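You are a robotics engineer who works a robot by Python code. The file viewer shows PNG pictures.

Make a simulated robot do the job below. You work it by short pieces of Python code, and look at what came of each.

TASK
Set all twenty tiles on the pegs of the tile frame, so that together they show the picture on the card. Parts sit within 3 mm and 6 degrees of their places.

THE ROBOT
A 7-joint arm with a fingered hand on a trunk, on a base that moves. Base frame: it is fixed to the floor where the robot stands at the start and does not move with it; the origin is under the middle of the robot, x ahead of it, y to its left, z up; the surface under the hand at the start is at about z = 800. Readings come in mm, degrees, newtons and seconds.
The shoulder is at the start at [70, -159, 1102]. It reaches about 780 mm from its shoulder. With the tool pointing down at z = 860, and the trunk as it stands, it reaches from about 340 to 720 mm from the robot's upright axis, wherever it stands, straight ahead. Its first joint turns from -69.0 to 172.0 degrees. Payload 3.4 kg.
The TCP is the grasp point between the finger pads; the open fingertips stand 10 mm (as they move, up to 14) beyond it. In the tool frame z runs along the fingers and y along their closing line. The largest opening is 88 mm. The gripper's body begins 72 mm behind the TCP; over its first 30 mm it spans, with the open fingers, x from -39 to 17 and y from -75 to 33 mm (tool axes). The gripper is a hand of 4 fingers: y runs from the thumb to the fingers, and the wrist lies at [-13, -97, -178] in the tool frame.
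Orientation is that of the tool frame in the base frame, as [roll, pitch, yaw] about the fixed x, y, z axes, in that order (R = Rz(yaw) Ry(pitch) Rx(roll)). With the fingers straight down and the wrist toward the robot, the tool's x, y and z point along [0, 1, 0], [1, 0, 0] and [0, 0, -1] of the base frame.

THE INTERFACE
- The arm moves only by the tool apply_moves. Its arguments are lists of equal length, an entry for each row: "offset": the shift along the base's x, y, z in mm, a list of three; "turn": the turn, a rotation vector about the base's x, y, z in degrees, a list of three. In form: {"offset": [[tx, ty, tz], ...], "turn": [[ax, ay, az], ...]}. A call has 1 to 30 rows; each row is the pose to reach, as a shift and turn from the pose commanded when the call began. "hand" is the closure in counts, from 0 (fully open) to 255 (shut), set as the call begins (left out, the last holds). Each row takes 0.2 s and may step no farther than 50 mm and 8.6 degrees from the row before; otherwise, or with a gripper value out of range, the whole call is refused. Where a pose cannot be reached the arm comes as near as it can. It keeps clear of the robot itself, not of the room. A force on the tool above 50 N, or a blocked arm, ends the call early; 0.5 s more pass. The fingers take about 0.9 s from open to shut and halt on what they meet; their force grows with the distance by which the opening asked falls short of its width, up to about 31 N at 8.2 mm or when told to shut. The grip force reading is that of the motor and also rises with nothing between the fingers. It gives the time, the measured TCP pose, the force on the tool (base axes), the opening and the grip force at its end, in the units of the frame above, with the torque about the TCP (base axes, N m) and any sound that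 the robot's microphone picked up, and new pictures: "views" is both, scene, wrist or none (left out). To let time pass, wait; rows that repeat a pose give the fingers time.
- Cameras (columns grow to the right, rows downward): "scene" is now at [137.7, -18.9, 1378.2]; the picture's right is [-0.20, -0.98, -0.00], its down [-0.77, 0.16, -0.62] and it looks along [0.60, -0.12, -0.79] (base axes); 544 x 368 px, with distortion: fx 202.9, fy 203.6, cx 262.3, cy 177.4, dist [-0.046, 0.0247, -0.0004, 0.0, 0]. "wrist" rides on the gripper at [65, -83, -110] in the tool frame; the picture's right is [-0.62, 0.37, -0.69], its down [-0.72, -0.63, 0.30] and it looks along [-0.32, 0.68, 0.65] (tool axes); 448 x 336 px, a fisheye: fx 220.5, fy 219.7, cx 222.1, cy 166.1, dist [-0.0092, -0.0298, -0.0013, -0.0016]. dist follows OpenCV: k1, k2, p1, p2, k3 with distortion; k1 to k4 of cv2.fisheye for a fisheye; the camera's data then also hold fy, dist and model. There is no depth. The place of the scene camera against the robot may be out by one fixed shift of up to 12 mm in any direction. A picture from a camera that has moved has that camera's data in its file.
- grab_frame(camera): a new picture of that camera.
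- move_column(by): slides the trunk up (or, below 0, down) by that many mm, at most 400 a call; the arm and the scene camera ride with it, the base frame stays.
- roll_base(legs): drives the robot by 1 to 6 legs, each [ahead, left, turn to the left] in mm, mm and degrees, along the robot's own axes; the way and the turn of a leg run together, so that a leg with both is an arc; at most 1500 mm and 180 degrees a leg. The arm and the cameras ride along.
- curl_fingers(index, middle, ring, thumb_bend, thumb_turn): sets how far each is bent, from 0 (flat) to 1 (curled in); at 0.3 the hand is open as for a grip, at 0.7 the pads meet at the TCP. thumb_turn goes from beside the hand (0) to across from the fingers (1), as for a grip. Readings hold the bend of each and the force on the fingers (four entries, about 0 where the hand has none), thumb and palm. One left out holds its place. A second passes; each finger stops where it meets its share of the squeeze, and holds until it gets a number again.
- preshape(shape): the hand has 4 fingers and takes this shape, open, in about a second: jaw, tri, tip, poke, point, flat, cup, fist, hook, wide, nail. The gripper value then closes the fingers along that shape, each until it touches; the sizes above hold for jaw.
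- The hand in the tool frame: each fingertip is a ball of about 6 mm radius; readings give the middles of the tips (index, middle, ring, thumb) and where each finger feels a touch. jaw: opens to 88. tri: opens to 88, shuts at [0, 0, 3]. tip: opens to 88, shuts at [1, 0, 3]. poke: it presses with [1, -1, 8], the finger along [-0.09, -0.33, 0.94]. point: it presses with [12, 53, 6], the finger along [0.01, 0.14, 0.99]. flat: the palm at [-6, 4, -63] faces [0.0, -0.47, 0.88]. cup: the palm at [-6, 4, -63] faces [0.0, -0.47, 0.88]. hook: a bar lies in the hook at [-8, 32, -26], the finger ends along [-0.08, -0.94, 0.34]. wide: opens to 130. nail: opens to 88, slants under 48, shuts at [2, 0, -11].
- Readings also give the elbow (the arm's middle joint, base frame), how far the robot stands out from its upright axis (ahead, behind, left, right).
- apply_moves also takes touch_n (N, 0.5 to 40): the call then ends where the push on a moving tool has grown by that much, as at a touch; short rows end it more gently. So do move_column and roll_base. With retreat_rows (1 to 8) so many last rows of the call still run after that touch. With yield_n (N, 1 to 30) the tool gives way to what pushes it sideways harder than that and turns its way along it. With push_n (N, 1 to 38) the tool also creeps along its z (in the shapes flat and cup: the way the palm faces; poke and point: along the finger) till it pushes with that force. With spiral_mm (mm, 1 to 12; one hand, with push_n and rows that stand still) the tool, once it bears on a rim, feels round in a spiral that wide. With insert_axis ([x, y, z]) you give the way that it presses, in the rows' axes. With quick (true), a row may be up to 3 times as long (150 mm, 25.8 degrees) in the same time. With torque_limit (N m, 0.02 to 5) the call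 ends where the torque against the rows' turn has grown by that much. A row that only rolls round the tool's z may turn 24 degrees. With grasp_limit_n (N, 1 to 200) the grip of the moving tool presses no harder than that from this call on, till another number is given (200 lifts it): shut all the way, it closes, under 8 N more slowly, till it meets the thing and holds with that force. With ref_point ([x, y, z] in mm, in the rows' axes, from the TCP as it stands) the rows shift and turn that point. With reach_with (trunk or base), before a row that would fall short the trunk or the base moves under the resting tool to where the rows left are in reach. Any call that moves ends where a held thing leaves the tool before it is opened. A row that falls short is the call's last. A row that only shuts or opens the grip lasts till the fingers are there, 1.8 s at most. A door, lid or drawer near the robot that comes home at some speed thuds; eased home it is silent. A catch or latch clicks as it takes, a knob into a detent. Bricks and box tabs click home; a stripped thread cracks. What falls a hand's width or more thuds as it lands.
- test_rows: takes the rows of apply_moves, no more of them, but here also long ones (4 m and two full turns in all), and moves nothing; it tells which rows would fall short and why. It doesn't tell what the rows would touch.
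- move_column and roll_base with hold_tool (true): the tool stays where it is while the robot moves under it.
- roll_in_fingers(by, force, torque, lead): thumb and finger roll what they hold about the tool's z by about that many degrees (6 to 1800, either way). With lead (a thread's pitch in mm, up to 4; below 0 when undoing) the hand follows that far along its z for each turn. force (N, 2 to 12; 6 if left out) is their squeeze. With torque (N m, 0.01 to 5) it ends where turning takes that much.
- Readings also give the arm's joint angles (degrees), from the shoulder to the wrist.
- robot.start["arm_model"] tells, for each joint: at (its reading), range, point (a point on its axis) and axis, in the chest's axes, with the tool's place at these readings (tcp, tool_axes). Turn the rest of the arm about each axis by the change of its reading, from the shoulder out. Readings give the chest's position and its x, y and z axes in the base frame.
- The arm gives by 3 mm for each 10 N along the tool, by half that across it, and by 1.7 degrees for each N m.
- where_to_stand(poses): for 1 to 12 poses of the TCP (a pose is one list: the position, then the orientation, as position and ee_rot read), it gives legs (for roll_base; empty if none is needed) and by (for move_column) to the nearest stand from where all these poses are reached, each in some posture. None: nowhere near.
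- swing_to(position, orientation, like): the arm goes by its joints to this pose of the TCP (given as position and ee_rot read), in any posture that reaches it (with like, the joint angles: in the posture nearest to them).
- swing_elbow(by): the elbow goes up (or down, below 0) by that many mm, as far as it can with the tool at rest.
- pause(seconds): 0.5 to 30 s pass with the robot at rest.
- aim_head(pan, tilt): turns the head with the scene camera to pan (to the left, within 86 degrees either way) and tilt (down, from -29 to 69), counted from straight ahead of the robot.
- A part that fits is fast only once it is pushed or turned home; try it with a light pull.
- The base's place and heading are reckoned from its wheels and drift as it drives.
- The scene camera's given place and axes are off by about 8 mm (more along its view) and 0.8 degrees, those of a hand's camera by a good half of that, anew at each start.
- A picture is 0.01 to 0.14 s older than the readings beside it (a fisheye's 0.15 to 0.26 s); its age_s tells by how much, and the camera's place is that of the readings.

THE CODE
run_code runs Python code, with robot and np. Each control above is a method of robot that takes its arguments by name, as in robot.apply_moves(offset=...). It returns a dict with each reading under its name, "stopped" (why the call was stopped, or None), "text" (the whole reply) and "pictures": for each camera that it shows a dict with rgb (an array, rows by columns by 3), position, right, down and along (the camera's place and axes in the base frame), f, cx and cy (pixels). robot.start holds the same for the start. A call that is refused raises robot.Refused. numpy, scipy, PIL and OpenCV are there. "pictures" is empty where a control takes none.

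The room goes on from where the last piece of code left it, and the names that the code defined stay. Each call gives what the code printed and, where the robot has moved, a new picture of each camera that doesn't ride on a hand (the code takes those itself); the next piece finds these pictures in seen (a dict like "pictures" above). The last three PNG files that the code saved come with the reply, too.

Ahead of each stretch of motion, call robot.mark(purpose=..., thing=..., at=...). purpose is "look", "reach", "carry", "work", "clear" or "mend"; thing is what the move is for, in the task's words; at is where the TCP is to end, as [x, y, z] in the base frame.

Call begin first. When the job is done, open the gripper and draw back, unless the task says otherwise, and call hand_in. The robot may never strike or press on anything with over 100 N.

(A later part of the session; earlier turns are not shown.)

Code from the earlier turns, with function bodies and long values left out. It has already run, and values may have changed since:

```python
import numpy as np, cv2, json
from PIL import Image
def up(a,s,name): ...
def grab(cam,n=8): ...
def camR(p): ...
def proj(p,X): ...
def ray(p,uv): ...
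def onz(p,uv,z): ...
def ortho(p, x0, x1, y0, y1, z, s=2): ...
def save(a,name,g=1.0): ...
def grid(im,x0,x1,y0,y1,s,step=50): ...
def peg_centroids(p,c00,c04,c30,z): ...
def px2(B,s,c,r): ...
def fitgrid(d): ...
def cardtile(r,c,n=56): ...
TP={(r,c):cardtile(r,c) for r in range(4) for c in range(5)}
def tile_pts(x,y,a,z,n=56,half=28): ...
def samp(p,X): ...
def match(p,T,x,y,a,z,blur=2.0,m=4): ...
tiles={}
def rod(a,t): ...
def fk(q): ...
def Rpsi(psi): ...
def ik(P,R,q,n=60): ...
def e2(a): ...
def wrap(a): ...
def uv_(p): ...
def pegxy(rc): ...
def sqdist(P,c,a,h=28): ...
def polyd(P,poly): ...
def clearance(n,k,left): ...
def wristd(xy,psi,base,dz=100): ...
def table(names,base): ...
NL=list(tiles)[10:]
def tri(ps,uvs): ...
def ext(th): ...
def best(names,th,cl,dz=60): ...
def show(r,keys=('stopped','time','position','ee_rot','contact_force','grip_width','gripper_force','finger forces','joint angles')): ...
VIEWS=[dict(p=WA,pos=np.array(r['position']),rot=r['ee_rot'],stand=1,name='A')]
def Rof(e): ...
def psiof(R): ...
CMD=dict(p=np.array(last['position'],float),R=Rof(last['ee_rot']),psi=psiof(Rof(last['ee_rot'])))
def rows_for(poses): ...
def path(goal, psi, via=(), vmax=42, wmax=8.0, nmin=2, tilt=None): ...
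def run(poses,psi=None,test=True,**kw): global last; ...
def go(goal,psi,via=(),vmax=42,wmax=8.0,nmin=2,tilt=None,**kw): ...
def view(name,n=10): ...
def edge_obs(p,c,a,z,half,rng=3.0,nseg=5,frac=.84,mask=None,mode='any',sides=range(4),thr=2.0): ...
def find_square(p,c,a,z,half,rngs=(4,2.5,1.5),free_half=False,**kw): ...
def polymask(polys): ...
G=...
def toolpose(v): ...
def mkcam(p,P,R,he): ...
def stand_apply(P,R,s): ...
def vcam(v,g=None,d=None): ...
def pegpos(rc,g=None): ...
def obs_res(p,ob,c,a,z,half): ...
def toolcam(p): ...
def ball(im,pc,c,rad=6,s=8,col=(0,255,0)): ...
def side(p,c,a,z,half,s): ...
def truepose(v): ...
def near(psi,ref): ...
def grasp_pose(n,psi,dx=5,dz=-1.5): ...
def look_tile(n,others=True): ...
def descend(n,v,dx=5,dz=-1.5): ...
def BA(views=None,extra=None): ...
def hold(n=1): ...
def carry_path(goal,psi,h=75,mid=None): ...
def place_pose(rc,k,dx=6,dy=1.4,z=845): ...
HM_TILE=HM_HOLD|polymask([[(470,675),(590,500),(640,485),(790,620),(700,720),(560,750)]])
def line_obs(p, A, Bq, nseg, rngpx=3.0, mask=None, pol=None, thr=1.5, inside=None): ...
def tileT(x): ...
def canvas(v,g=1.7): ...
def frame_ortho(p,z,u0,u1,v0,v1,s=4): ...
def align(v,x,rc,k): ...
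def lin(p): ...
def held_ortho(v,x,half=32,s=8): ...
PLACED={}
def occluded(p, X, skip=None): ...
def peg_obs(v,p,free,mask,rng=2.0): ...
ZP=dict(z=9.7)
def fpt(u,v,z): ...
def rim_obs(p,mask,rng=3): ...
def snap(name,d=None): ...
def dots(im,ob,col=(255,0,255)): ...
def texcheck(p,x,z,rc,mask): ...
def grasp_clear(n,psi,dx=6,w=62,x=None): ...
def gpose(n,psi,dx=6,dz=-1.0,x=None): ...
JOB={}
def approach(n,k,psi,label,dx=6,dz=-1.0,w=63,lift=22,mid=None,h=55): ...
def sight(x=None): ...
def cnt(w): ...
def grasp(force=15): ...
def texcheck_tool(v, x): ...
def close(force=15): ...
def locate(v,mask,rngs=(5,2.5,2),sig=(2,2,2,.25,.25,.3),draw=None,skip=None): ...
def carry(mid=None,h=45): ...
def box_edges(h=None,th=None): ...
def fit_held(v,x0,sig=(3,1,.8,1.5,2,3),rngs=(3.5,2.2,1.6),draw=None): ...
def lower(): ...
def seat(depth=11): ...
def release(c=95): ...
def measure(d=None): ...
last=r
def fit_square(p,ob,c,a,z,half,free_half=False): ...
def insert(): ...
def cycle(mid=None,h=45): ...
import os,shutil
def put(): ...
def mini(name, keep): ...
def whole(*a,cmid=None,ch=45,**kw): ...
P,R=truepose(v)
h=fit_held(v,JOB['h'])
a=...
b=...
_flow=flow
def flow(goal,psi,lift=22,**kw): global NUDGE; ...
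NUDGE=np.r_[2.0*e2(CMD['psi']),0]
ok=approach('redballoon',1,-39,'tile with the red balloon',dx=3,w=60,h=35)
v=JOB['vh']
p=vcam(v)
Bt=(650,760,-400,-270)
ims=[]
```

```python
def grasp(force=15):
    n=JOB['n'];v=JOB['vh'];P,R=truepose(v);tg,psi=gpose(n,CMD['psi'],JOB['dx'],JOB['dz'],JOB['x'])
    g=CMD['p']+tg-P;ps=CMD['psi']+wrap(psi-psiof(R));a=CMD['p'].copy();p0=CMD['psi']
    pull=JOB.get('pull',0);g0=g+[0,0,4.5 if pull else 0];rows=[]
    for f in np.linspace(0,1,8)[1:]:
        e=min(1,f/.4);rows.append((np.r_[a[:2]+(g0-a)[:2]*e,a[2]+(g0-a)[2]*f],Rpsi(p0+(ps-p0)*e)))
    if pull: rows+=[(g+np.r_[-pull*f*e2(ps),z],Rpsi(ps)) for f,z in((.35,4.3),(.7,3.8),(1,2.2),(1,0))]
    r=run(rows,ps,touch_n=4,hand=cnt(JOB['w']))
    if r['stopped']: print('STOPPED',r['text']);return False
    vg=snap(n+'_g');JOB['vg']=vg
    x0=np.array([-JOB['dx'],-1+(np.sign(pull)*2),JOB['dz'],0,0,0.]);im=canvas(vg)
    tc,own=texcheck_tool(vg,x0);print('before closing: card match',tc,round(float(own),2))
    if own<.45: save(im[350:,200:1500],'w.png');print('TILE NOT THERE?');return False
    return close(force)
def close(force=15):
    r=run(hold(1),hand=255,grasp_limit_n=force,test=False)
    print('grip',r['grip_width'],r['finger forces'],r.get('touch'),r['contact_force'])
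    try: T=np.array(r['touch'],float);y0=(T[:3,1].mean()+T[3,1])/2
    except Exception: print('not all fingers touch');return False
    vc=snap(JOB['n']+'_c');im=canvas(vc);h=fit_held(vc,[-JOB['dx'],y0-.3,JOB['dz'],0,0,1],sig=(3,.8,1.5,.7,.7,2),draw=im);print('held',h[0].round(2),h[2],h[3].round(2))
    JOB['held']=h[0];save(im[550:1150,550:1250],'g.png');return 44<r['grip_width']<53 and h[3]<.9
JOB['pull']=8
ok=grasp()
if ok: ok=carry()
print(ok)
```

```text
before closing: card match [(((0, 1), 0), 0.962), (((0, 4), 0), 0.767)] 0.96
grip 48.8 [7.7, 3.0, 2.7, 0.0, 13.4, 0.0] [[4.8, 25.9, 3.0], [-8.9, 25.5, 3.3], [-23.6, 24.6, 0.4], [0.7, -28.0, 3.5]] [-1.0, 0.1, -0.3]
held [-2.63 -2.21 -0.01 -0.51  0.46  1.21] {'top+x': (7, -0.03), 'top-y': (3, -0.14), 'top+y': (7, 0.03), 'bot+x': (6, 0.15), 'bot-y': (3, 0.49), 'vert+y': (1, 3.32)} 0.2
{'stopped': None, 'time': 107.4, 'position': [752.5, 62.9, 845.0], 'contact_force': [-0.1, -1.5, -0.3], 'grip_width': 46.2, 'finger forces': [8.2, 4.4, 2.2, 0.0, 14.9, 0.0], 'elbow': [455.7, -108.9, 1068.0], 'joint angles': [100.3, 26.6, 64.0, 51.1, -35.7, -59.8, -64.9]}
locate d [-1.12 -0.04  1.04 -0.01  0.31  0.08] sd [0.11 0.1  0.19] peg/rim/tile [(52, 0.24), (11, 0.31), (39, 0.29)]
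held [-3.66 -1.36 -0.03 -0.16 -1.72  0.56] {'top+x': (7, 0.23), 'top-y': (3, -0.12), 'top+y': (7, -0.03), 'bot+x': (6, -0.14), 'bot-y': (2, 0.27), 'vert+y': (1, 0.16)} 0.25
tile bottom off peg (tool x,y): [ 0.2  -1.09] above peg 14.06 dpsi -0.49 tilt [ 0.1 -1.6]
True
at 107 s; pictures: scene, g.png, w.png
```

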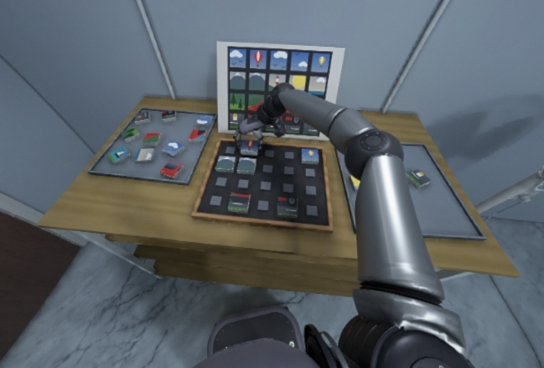

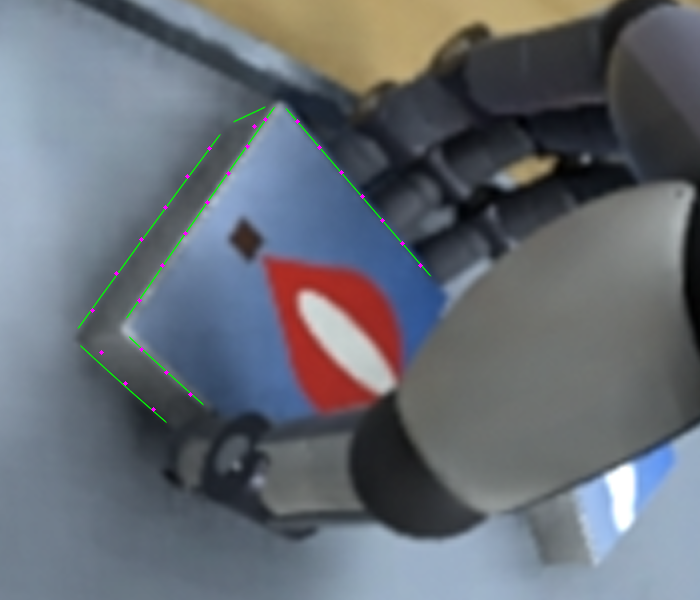

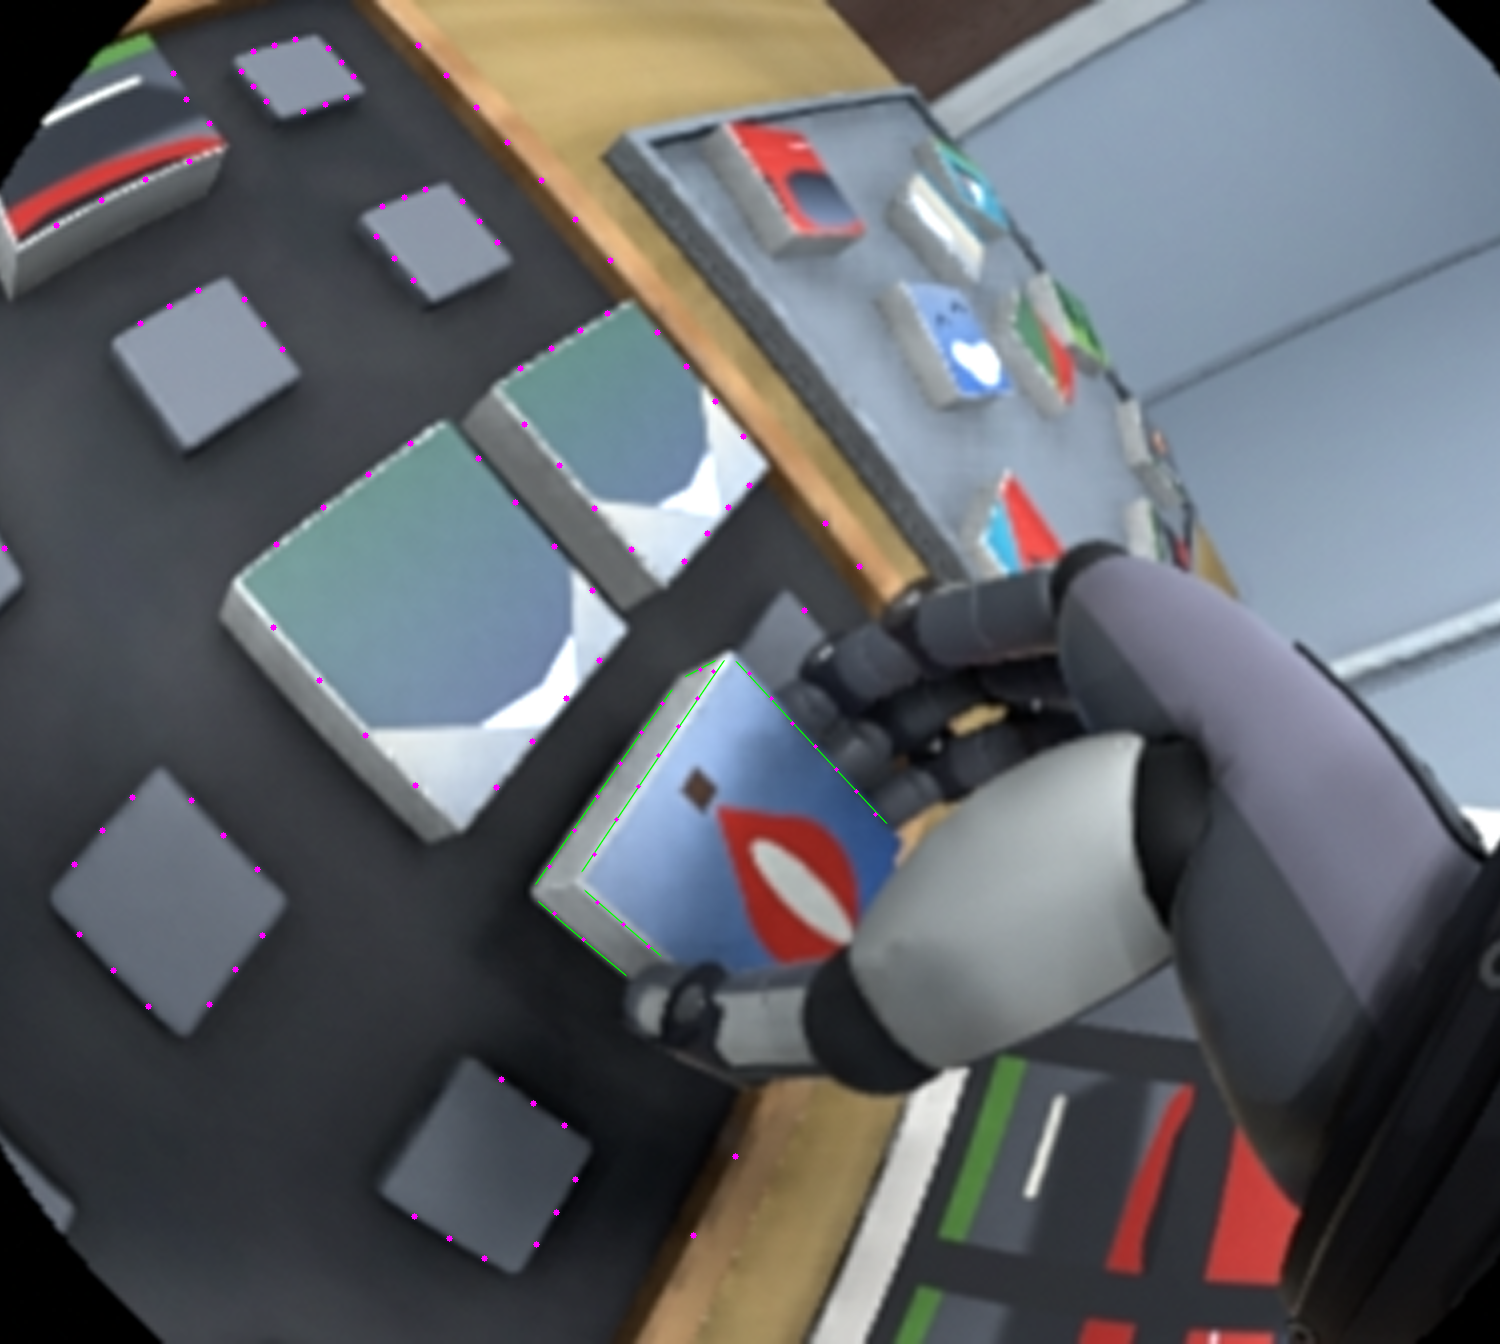

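```python
def release(c=95):
    global NUDGE
    robot.mark(purpose='clear',thing=JOB['label'],at=(CMD['p']+[0,0,22]).tolist())
    r_,c_=JOB['rc'];k=JOB['k']%4;dr,dc=[(-1,0),(0,-1),(1,0),(0,1)][k]
    nf=(r_+dr,c_+dc) in PLACED;nt=(r_-dr,c_-dc) in PLACED
    P,R=truepose(JOB['vp']);y=(R.T@(np.r_[pegpos(JOB['rc']),P[2]]-P))[1];fy=np.dot(last['contact_force'][:2],e2(CMD['psi']))
    sh=0
    if nf!=nt: sh=float(np.clip(y+.35*fy-(-2.6 if nt else 1.6),-3.5,3.5))
    if nf or nt: c=99
    r=run([(CMD['p']+np.r_[sh*e2(CMD['psi']),0],CMD['R'])],hand=c,test=False)
    print('release: neighbour fingers/thumb',nf,nt,'y',round(y,1),'shift',round(sh,1),r['grip_width'],r['finger forces'],r['contact_force'],r['fingertips'],r.get('touch'))
    PLACED[JOB['rc']]=JOB['n'];return max(r['finger forces'])<.8
ok=put();os.remove('w.png')
if ok: ok=whole('smallcloud',0,-72,'tile with the small cloud',h=35,mid=[660,-150])
```

```text
seat stopped in row 10 [0.1, -1.1, 2.2] [752.1, 65.8, 826.8] aim [753.2  66.5 830.7] None
locate d [-0.69 -0.3  -0.71 -0.15  0.24 -0.04] sd [0.08 0.09 0.16] peg/rim/tile [(45, 0.3), (8, 0.37), (37, 0.3)]
held [-3.67 -1.33  0.2  -0.64 -0.85  1.1 ] {'top+x': (7, 0.09), 'top-y': (3, -0.17), 'top+y': (7, -0.06), 'bot+x': (6, -0.11), 'bot-y': (3, 0.21), 'vert+y': (1, 1.2)} 0.19
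tile bottom off peg (tool x,y): [0.15 0.95] above peg -5.97 dpsi 0.16 tilt [-0.5 -0.7]
release: neighbour fingers/thumb False False y -2.2 shift 0 56.2 [0.0, 0.0, 0.0, 0.0, 0.0, 0.0] [0.0, -0.3, -0.2] [[5.4, 32.8, 2.8], [-9.9, 33.3, 3.0], [-22.8, 34.1, 0.0], [-0.1, -34.8, 3.4]] None
clearance ((76.6, 'milestone'), array([14.2, 26. , 37.9, 58.3]))
{'stopped': None, 'time': 116.5, 'position': [662.5, -416.2, 853.7], 'contact_force': [-0.4, -0.3, -0.1], 'elbow': [382.3, -184.1, 1135.9], 'joint angles': [126.2, 39.8, -6.3, 55.4, -56.7, -41.9, 66.5]}
smallcloud was [ 656.5 -417.8  -71.9] now [ 658.  -417.9  -72.8] rms 0.45 [6 6 3 2] card match [(((0, 3), 0), 0.99), (((0, 4), 3), 0.847)]
clearance now ((77.5, 'milestone'), array([13.1, 25.1, 37. , 56.2]))
before closing: card match [(((0, 3), 0), 0.991), (((3, 0), 2), 0.838)] 0.99
grip 49.3 [6.7, 4.0, 1.8, 0.0, 12.7, 0.1] [[4.4, 27.1, 2.5], [-8.9, 26.6, 3.3], [-23.5, 26.0, 0.0], [1.5, -26.9, 2.9]] [0.2, -0.2, -1.1]
held [-6.73 -1.14 -0.4  -0.66 -0.61  1.87] {'top+x': (7, 0.18), 'top-y': (2, -0.31), 'top+y': (7, 0.12), 'bot+x': (6, -2.13), 'bot-y': (2, 0.23), 'vert+y': (1, 2.29)} 0.44
{'stopped': None, 'time': 123.2, 'position': [716.7, -60.5, 844.7], 'contact_force': [-0.1, 0.2, -0.1], 'grip_width': 47.1, 'finger forces': [8.2, 5.0, 2.0, 0.0, 14.7, 0.0], 'elbow': [400.6, -54.5, 1221.5], 'joint angles': [138.2, 11.1, 2.8, 95.8, -73.7, -15.3, 75.3]}
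locate d [ 1.02 -0.07  0.11  0.23  0.15  0.07] sd [0.11 0.1  0.19] peg/rim/tile [(41, 0.33), (11, 0.1), (30, 0.25)]
held [-6.45 -1.15 -0.55 -0.7   0.81  1.67] {'top+x': (7, -0.08), 'top-y': (2, -0.1), 'top+y': (7, 0.07), 'bot+x': (6, 0.02), 'bot-y': (2, 0.05), 'vert+y': (1, 0.43)} 0.16
tile bottom off peg (tool x,y): [2.06 1.5 ] above peg 14.22 dpsi -0.28 tilt [-0.6  0.7]
seat stopped in row 8: [1.6, 1.4, -1.0] [714.1, -62.9, 829.9] aim [713.3 -62.  830.2] None
locate d [ 1.25  0.42 -1.14  0.22  0.19  0.06] sd [0.08 0.08 0.18] peg/rim/tile [(38, 0.29), (5, 0.09), (29, 0.3)]
held [-6.1  -0.93 -0.51 -0.53  1.07  1.75] {'top+x': (7, -0.0), 'top-y': (2, -0.18), 'top+y': (7, -0.02), 'bot+x': (6, -0.03), 'bot-y': (2, 0.2), 'vert+y': (1, 0.29)} 0.28
tile bottom off peg (tool x,y): [-0.36 -0.1 ] above peg -2.67 dpsi 0.16 tilt [-0.3  1.1]
HALTED {(0, 4): (array([-0.07131627, -0.53256536]), 7), (1, 1): (array([ 0.54864282, -0.36656484]), 6), (0, 1): (array([0.14949975, 0.62133882]), 16)}
at 125 s; pictures: scene, sheet.png
```

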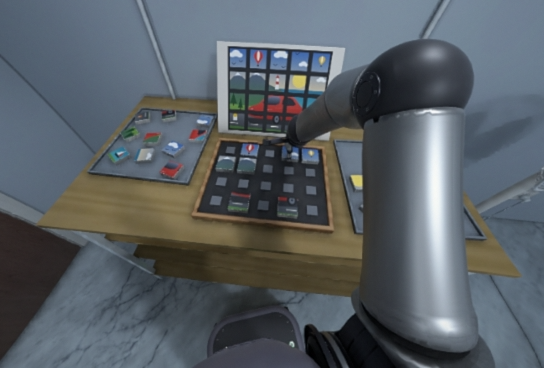

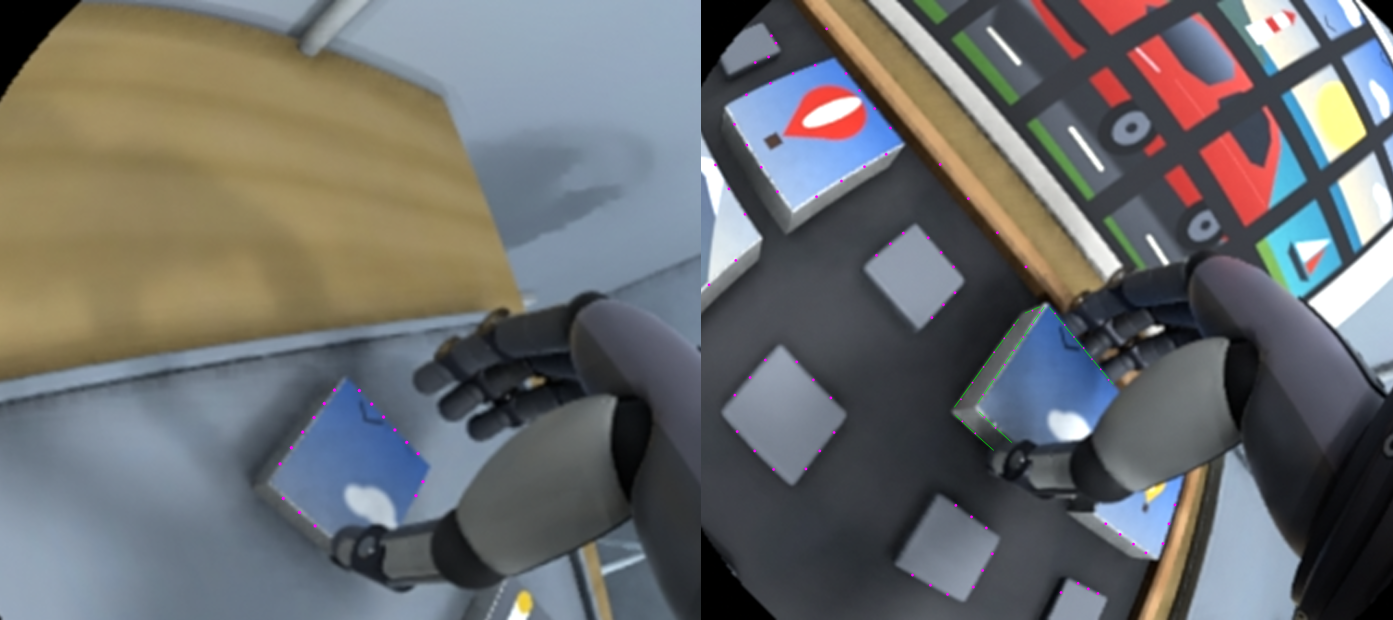

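```python
def finish():
    f=np.array(last['contact_force'],float);g=JOB['g0'].copy();g[:2]+=np.clip(.3*f[:2],-1,1);z0=min(JOB['above'],0)-1;R=Rpsi(CMD['psi'])
    rows=[(np.r_[g[:2],CMD['p'][2]+z],R) for z in np.arange(-1.5,-10.5-z0,-1.75)]
    r=run(rows,CMD['psi'],touch_n=5,test=False);print('finish',r['stopped'] and r['stopped'][:17],r['contact_force'],r['position'])
    JOB['held']=JOB['h'];ok=measure(JOB['vp']['d']);return ok and JOB['above']<-4.0
JOB['g0']=np.array([713.3,-62.0,830.2])
_insert=insert
def insert():
    JOB['g0']=JOB['g'].copy();ok=_insert()
    if not ok and -4<=JOB['above']<-1: ok=finish()
    return ok
ok=finish()
if ok: ok=release()
print(ok)
```

```text
finish None [1.9, -0.6, 3.0] [714.1, -60.6, 825.4]
locate d [ 0.81 -0.62  0.11  0.18  0.22  0.05] sd [0.08 0.08 0.17] peg/rim/tile [(41, 0.38), (5, 0.16), (29, 0.34)]
held [-6.22 -0.54 -0.68 -0.47 -0.88  1.66] {'top+x': (7, 0.14), 'top-y': (3, -0.13), 'top+y': (7, -0.03), 'bot+x': (6, -0.08), 'bot-y': (2, 0.09), 'vert+y': (1, 1.02)} 0.2
tile bottom off peg (tool x,y): [-0.54  0.14] above peg -5.69 dpsi 0.07 tilt [-0.4 -0.9]
release: neighbour fingers/thumb False False y -0.6 shift 0 56.0 [0.0, 0.0, 0.0, 0.0, 0.0, 0.0] [0.0, 0.1, 0.7] [[4.8, 33.3, 3.8], [-9.2, 34.3, 4.5], [-22.9, 33.5, 1.5], [-1.0, -34.9, 2.7]] None
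True
at 128 s; pictures: scene, w.png
```

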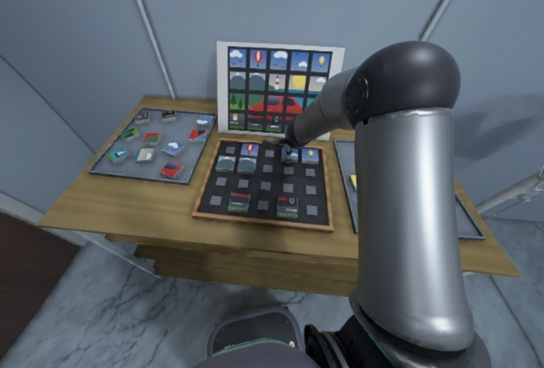

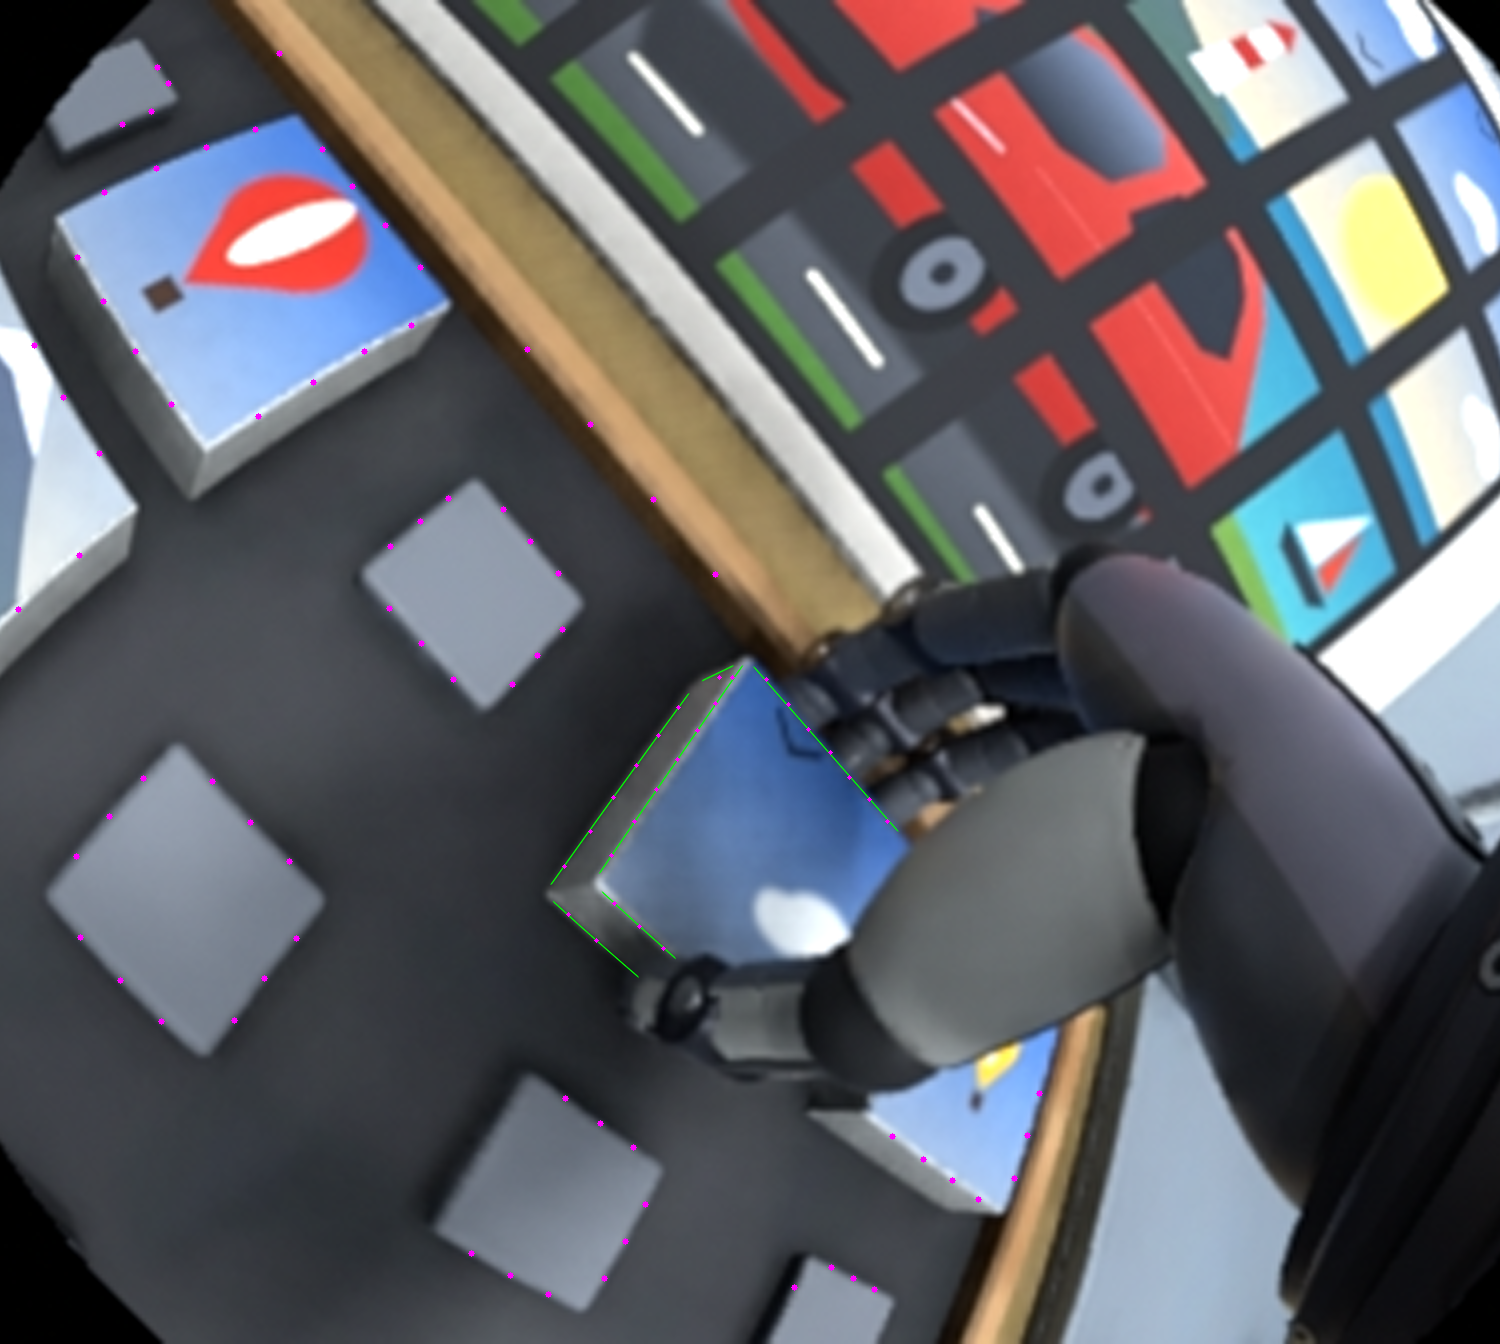

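```python
def _insert():
    g=JOB['g'];a=CMD['p'].copy();ps=JOB['gpsi'];p0=CMD['psi'];z0=a[2]-g[2]
    zs=[z0-1.5]+list(np.linspace(z0-4.5,-10.5,9))
    rows=[(np.r_[a[:2]+(g-a)[:2]*f,g[2]+z],Rpsi(p0+(ps-p0)*f)) for f,z in zip([.8]+[1]*9,zs)]
    r=run(rows,ps,touch_n=5.5,test=False);print('seat',r['stopped'] and r['stopped'][:17],r['contact_force'],r['position'],'aim',g.round(1),r.get('sound'))
    if r['stopped']: CMD['R']=Rpsi(ps)
    JOB['held']=JOB['h'];ok=measure(JOB['vp']['d']);JOB['seated']=JOB['above'];return ok and JOB['above']<-4.0
ok=whole('sun',-1,-10,'tile with the sun',h=30,ch=35)
```

```text
clearance ((20.1, 'lighthouse'), array([21.6, 35.5, 49.5, 32. ]))
{'stopped': None, 'time': 131.2, 'position': [556.5, -244.0, 854.1], 'contact_force': [-0.7, 0.7, 0.2], 'elbow': [265.9, -177.4, 1241.7], 'joint angles': [168.2, 34.8, -31.6, 116.0, -5.2, -2.8, -32.6]}
sun was [ 556.1 -250.1   80.3] now [ 555.5 -249.6   80. ] rms 0.1 [6 3 2 6] card match [(((1, 3), 0), 0.968), (((1, 2), 0), 0.825)]
clearance now ((19.8, 'lighthouse'), array([21.4, 35.4, 49.3, 31.5]))
before closing: card match [(((1, 3), 0), 0.926), (((1, 3), 3), 0.814)] 0.93
grip 47.3 [7.1, 4.8, 2.0, 0.0, 13.9, 0.0] [[5.2, 26.7, 3.0], [-9.8, 26.1, 3.1], [-23.0, 25.4, -0.2], [0.4, -27.0, 2.5]] [-0.1, 0.4, 0.9]
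held [-6.04 -1.59 -0.96 -0.65  0.84  2.66] {'top+x': (7, -0.09), 'top-y': (3, -0.1), 'top+y': (7, 0.06), 'bot+x': (6, 0.34), 'bot-y': (2, 0.07), 'vert+y': (1, 2.1)} 0.18
{'stopped': None, 'time': 139.8, 'position': [651.3, -47.0, 844.4], 'contact_force': [0.3, -0.5, -0.6], 'grip_width': 45.8, 'finger forces': [7.3, 5.9, 1.8, 0.0, 15.1, 0.1], 'elbow': [422.6, 47.0, 1189.3], 'joint angles': [130.5, -10.5, -1.6, 80.7, -28.6, -67.1, 126.6]}
locate d [ 0.25 -0.8  -0.66  0.23 -0.21  0.35] sd [0.14 0.1  0.18] peg/rim/tile [(30, 0.53), (4, 0.18), (49, 0.31)]
held [-7.04 -0.94 -1.13 -0.2  -0.3   2.  ] {'top+x': (7, 0.02), 'top-y': (2, 0.31), 'top+y': (7, 0.01), 'bot+x': (6, 0.08), 'bot-y': (2, 0.07), 'vert+y': (1, 1.9)} 0.17
tile bottom off peg (tool x,y): [-2.81  0.44] above peg 13.0 dpsi -0.68 tilt [-0.  -0.3]
seat stopped in row 10 [-0.2, 0.4, 0.1] [654.1, -48.8, 825.5] aim [655.9 -49.  830.8] None
locate d [ 0.99 -1.02 -0.61  0.26 -0.21 -0.09] sd [0.14 0.08 0.18] peg/rim/tile [(33, 0.64), (2, 0.3), (48, 0.32)]
held [-7.33 -0.69 -1.19  0.35  0.97  1.86] {'top+x': (7, -0.09), 'top-y': (2, 0.07), 'top+y': (7, 0.02), 'bot+x': (6, 0.32), 'bot-y': (2, 0.01), 'vert+y': (1, 3.17)} 0.32
tile bottom off peg (tool x,y): [0.56 0.91] above peg -5.69 dpsi 0.16 tilt [0.5 0.9]
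release: neighbour fingers/thumb False False y -1.7 shift 0 55.8 [0.0, 0.1, 0.0, 0.0, 0.0, 0.1] [0.5, -0.6, 0.0] [[5.0, 34.4, 3.1], [-9.0, 34.2, 2.6], [-22.8, 34.0, 0.2], [-0.1, -35.8, 2.1]] None
DONE {(0, 4): (array([ 0.36390543, -0.25684433]), 16), (3, 3): (array([-0.00331875,  0.12992234]), 16), (0, 3): (array([-0.42053248, -0.52485887]), 16)}
at 144 s; pictures: scene, sheet.png
```

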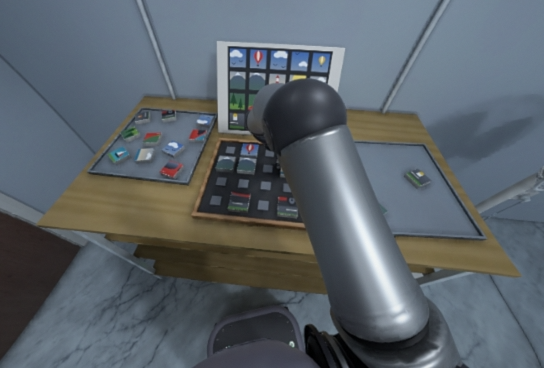

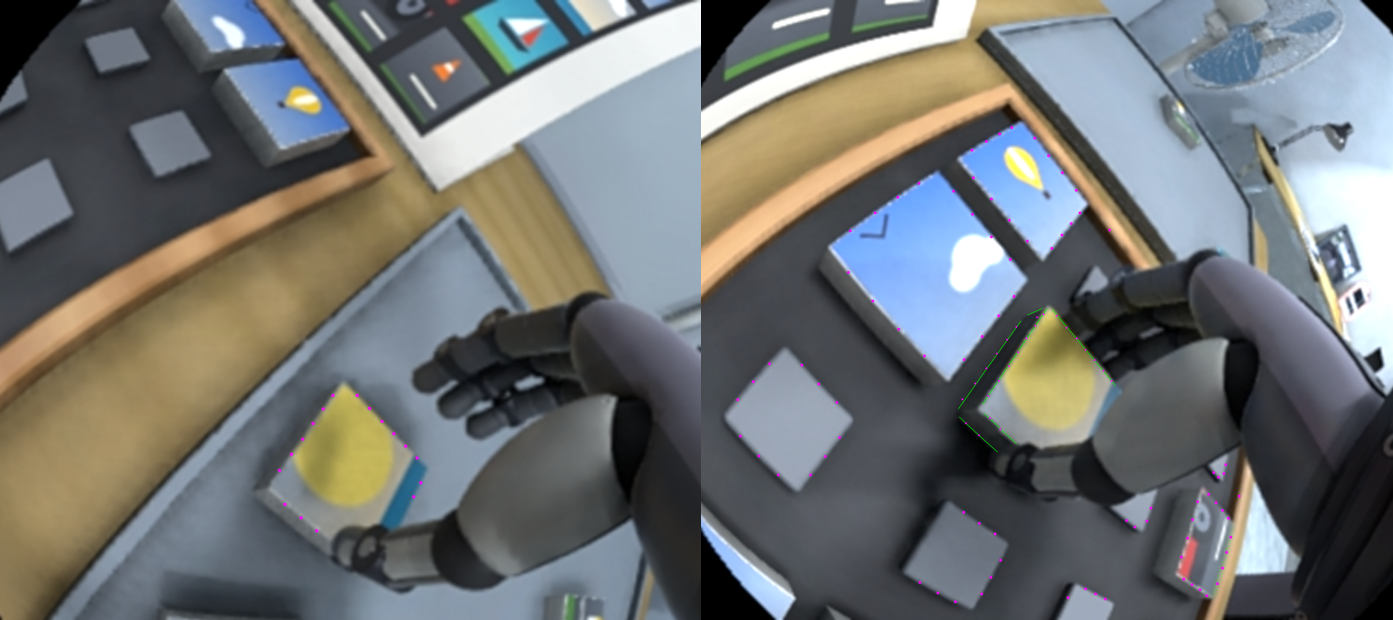

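```python
ok=whole('milestone',0,-78,'tile with the milestone',h=35,ch=45,cmid=[590,-100])
```

```text
clearance ((146.5, 'lighthouse'), array([ 55.9,  50. ,  44.1, 121.8]))
{'stopped': None, 'time': 147.8, 'position': [544.1, -441.2, 851.3], 'contact_force': [-1.1, -0.2, -0.6], 'elbow': [333.1, -182.8, 1199.2], 'joint angles': [146.5, 36.9, -32.4, 82.8, -60.4, -28.6, 78.8]}
milestone was [ 537.8 -442.1  -78.7] now [ 537.1 -440.9  -79. ] rms 0.23 [6 6 2 1] card match [(((3, 0), 0), 0.961), (((0, 3), 2), 0.73)]
clearance now ((145.2, 'lighthouse'), array([ 56.8,  51. ,  45.1, 122.9]))
before closing: card match [(((3, 0), 0), 0.953), (((0, 3), 2), 0.726)] 0.95
grip 47.9 [8.2, 4.3, 2.2, 0.0, 14.5, 0.1] [[4.6, 27.2, 2.8], [-9.0, 25.7, 3.0], [-23.0, 26.3, 0.3], [1.0, -27.7, 3.2]] [-0.7, 0.1, 0.6]
held [-6.52 -1.2  -1.09 -0.04  0.61  2.07] {'top+x': (7, -0.11), 'top-y': (2, 0.01), 'top+y': (7, -0.0), 'bot+x': (6, 0.23), 'bot-y': (2, -1.23), 'vert+y': (1, 2.71)} 0.35
{'stopped': None, 'time': 156.4, 'position': [584.7, 196.4, 842.0], 'contact_force': [-0.3, -0.5, -0.5], 'grip_width': 47.0, 'finger forces': [7.6, 4.5, 2.7, 0.1, 14.9, 0.0], 'elbow': [371.0, 58.6, 1242.8], 'joint angles': [144.9, -9.6, 37.1, 112.8, -85.1, -40.6, 121.4]}
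locate d [ 0.84 -1.06 -0.46  0.02  0.03 -0.07] sd [0.29 0.25 0.3 ] peg/rim/tile [(47, 0.22), (36, 0.33), (34, 0.25)]
held [-7.32 -1.08 -1.24  0.27  0.69  1.41] {'top+x': (7, -0.01), 'top-y': (2, 0.04), 'top+y': (7, 0.03), 'bot+x': (6, 0.08), 'bot-y': (2, -0.02), 'vert+y': (1, 0.21)} 0.22
tile bottom off peg (tool x,y): [-0.61  0.85] above peg 10.83 dpsi -0.37 tilt [0.5 0.8]
seat stopped in row 10 [-0.3, 1.2, 1.6] [585.6, 197.8, 826.4] aim [584.2 197.3 832.9] None
locate d [ 1.55 -1.15 -1.26 -0.05 -0.05 -0.07] sd [0.3  0.27 0.33] peg/rim/tile [(35, 0.19), (32, 0.26), (38, 0.33)]
held [-7.36 -0.96 -1.17  0.09 -0.64  1.64] {'top+x': (7, 0.09), 'top-y': (2, -0.08), 'top+y': (7, 0.06), 'bot+x': (6, -0.05), 'bot-y': (2, 0.1), 'vert+y': (1, 1.04)} 0.18
tile bottom off peg (tool x,y): [-0.32  1.3 ] above peg -6.23 dpsi 0.2 tilt [ 0.2 -0.6]
release: neighbour fingers/thumb False False y -2.3 shift 0 55.7 [0.1, 0.0, 0.0, 0.1, 0.1, 0.1] [0.4, -0.4, -0.1] [[4.3, 33.4, 2.7], [-9.6, 32.7, 3.1], [-23.2, 33.3, 0.0], [-0.3, -34.9, 3.0]] None
DONE {(3, 1): (array([-0.16197503, -0.68262366]), 8), (3, 3): (array([0.23484855, 0.40933582]), 15), (1, 0): (array([-0.08911169,  0.27565602]), 10)}
at 160 s; pictures: scene, sheet.png
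```

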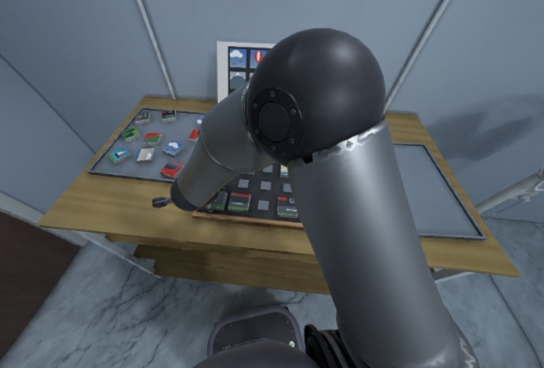

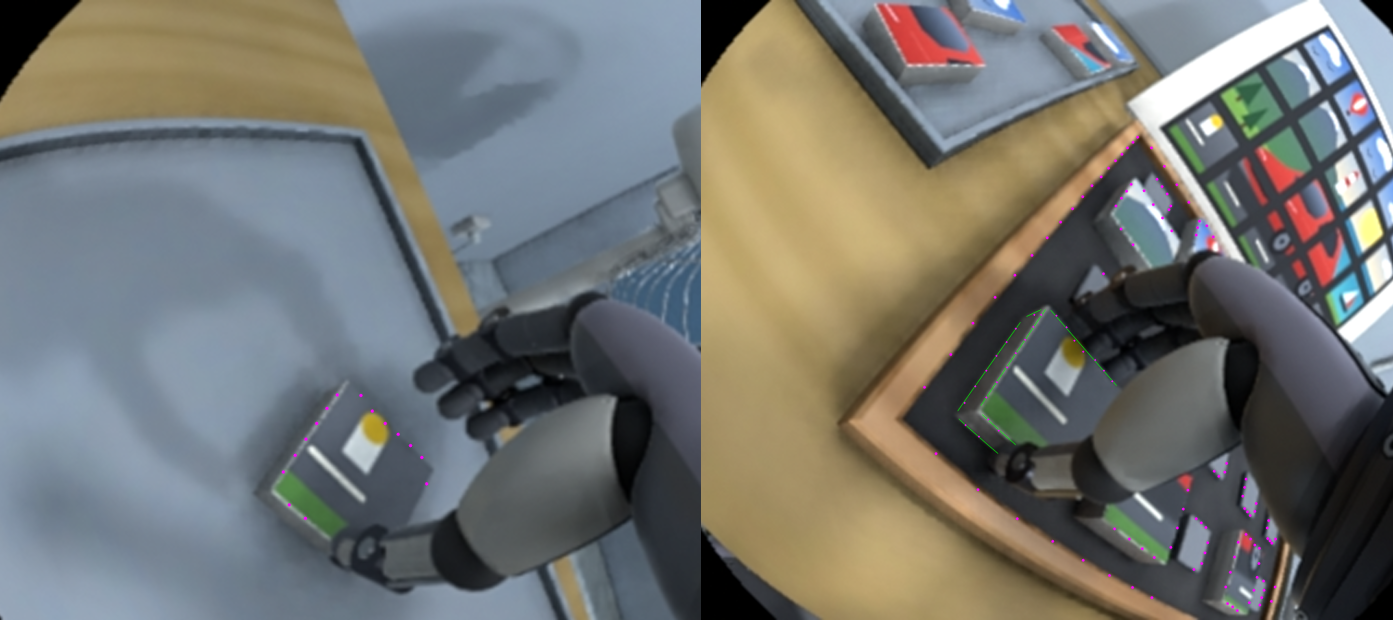

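```python
ok=whole('lighthouse',0,110,'tile with the lighthouse',h=35,mid=[560,-50],ch=40)
```

```text
clearance ((544.7, 'windshield'), array([22.1, 14.2,  6.4, 76.7]))
{'stopped': None, 'time': 165.3, 'position': [457.7, -240.7, 849.8], 'contact_force': [0.5, 0.7, 0.1], 'elbow': [211.8, -283.1, 1016.0], 'joint angles': [149.8, 94.5, 33.0, 89.9, -58.5, -105.6, -106.9]}
lighthouse was [ 464.2 -239.4  110.2] now [ 465.  -239.3  110.1] rms 0.76 [6 6 2 1] card match [(((1, 2), 0), 0.865), (((1, 0), 3), 0.787)]
HALTED None
at 165 s; pictures: scene, sheet.png
```

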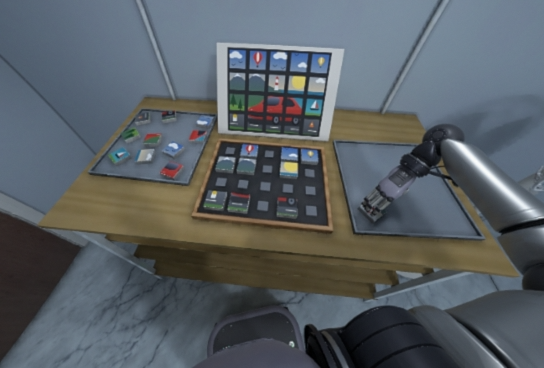

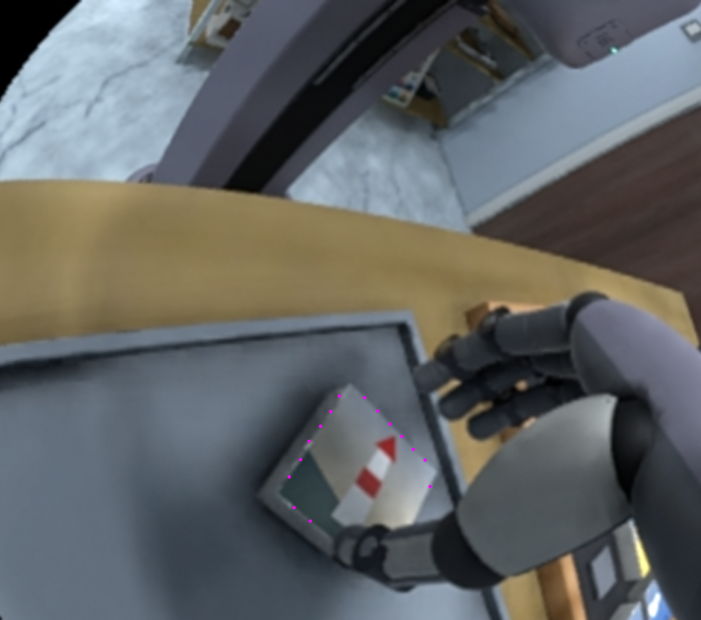

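```python
ok=cycle(h=40);print(ok);os.remove('g.png')
```

```text
before closing: card match [(((1, 2), 0), 0.863), (((1, 4), 3), 0.778)] 0.86
grip 48.8 [8.2, 4.6, 1.7, 0.0, 14.6, 0.0] [[5.3, 27.4, 3.6], [-9.7, 25.9, 3.4], [-22.7, 25.3, 2.0], [0.3, -28.2, 3.5]] [-0.6, 1.3, 0.1]
held [-6.51 -0.96  2.19  1.41  0.12  2.16] {'top+x': (7, 0.7), 'top-y': (3, 0.21), 'top+y': (7, -0.34), 'bot+x': (6, -0.05), 'bot-y': (2, 0.09), 'vert+y': (1, 0.84)} 0.43
{'stopped': None, 'time': 173.2, 'position': [671.6, 25.8, 844.8], 'contact_force': [0.2, -0.7, -1.3], 'grip_width': 46.8, 'finger forces': [8.7, 4.7, 1.6, 0.0, 14.9, 0.1], 'elbow': [399.3, -148.7, 1165.3], 'joint angles': [127.8, 34.4, 40.1, 108.1, -109.6, -52.7, 94.4]}
locate d [ 0.65 -1.12  0.87  0.18  0.13  0.01] sd [0.09 0.09 0.11] peg/rim/tile [(47, 0.34), (16, 0.14), (62, 0.21)]
held [-6.76 -0.84  2.48  2.3   2.06  1.27] {'top+x': (7, 0.2), 'top-y': (2, 0.07), 'top+y': (7, 0.08), 'bot+x': (6, -0.1), 'bot-y': (2, 0.02), 'vert+y': (1, -0.02)} 0.28
tile bottom off peg (tool x,y): [1.16 0.21] above peg 11.92 dpsi -0.83 tilt [2.4 2.4]
seat stopped in row 10 [1.5, 1.3, 0.4] [671.4, 24.1, 828.5] aim [671.1  24.  835.1] None
locate d [ 0.62 -0.05 -0.1   0.21  0.17  0.1 ] sd [0.08 0.09 0.1 ] peg/rim/tile [(47, 0.39), (15, 0.22), (60, 0.19)]
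held [-6.82 -1.01  2.63  0.54 -0.22  2.2 ] {'top+x': (7, 0.06), 'top-y': (3, -0.06), 'top+y': (7, -0.05), 'bot+x': (6, -0.05), 'bot-y': (2, 0.01), 'vert+y': (1, 2.24)} 0.19
tile bottom off peg (tool x,y): [-0.45 -0.11] above peg -5.71 dpsi 0.15 tilt [ 0.4 -0. ]
release: neighbour fingers/thumb False False y -1.0 shift 0 55.6 [0.0, 0.0, 0.0, 0.0, 0.0, 0.0] [0.3, 0.6, 0.2] [[5.4, 33.5, 3.4], [-10.1, 34.1, 3.2], [-22.7, 34.9, 0.5], [-0.4, -34.9, 2.9]] None
True
at 177 s; pictures: scene, w.png
```

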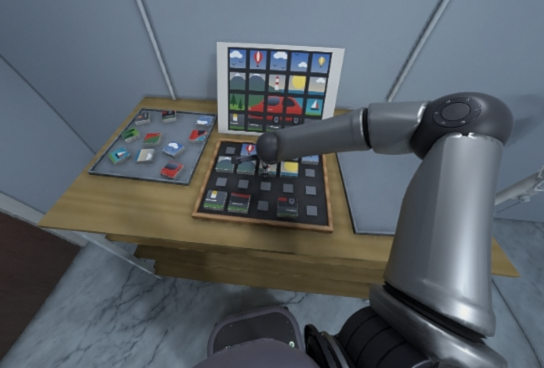

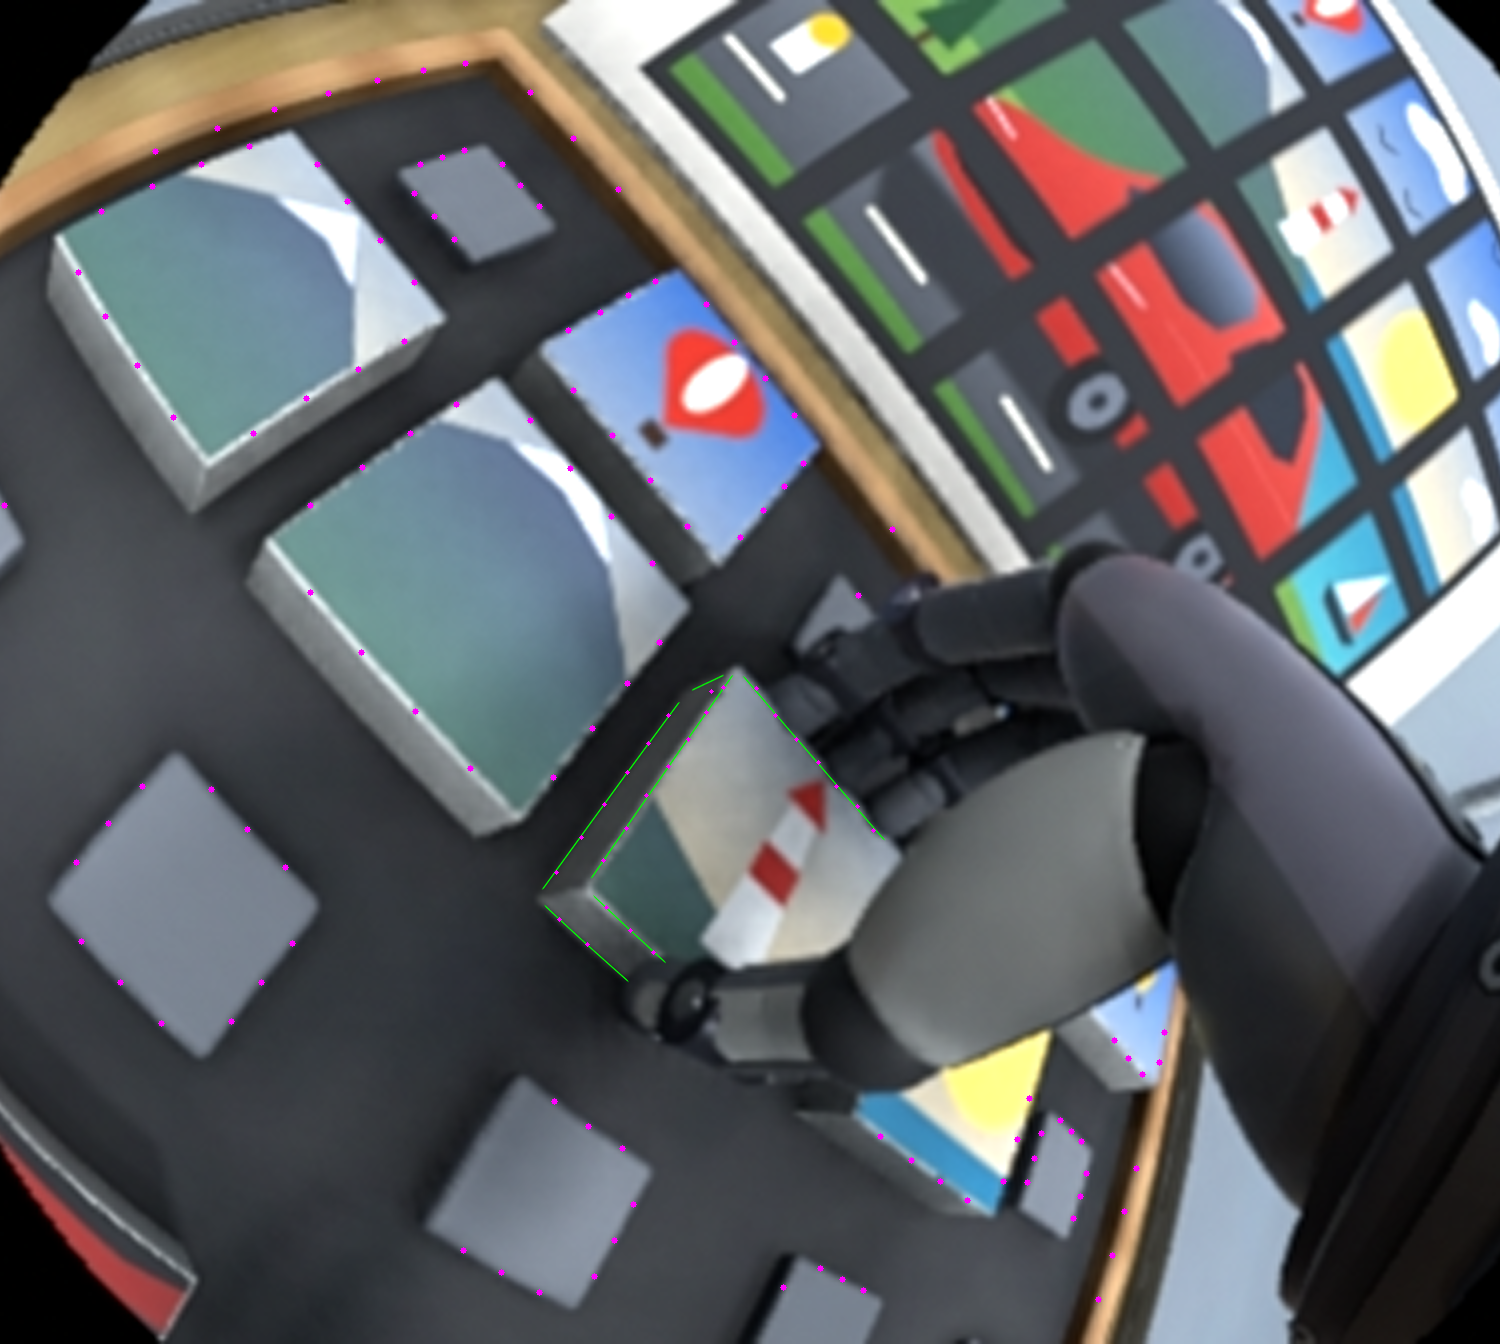

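```python
vA=VIEWS[1];pA=vcam(vA)
Bl=(640,1130,170,620)
im=ortho(pA,*Bl,G['tz'],2)*1.5
SC=grab('scene',12)
# better card cells for the two that the hand hid
for n,x in dict(cone=[1035,462,97],wheelL=[1022,358,5],trees=[935,492,119],sea=[808,418,-93],boat=[826,505,-55]).items():
    T=TP[tiles[n]['rc']]
    if n in('sea','boat'):
        o=find_square(pA,x[:2],x[2],G['tz'],G['th'],rngs=(5,3,2));tiles[n]['fine']=o[0][:3];print(n,o[0].round(1),o[1])
    else:
        f,e=match(pA,T,*x,G['tz'],blur=1.8);tiles[n]['fine']=f;print(n,f.round(1),e)
im=grid(im,*Bl,2)
for n in NL:
    x=tiles[n]['fine'];C=np.array([x[:2]+e2(x[2]+45+90*i)*26.8*1.414 for i in range(4)])
    cv2.polylines(im,[np.int32(np.c_[(Bl[3]-C[:,1])*2,(Bl[1]-C[:,0])*2])],True,(255,0,255),1)
im2=grid(ortho(pA,*Bl,814.2,2)*1.5,*Bl,2)
save(np.hstack([im,im2]),'a.png')
```

```text
cone [1034.6  457.7   97.6] 5.970119778503421
wheelL [1024.4  352.9    6.3] 6.888925771033434
trees [934.9 488.2 119.7] 4.202418611862822
sea [808.1 416.3 -95.7  26.8] 0.11567164465590934
boat [826.5 501.8 -50.5  26.8] 0.09207272805699192
at 177 s; pictures: a.png
```

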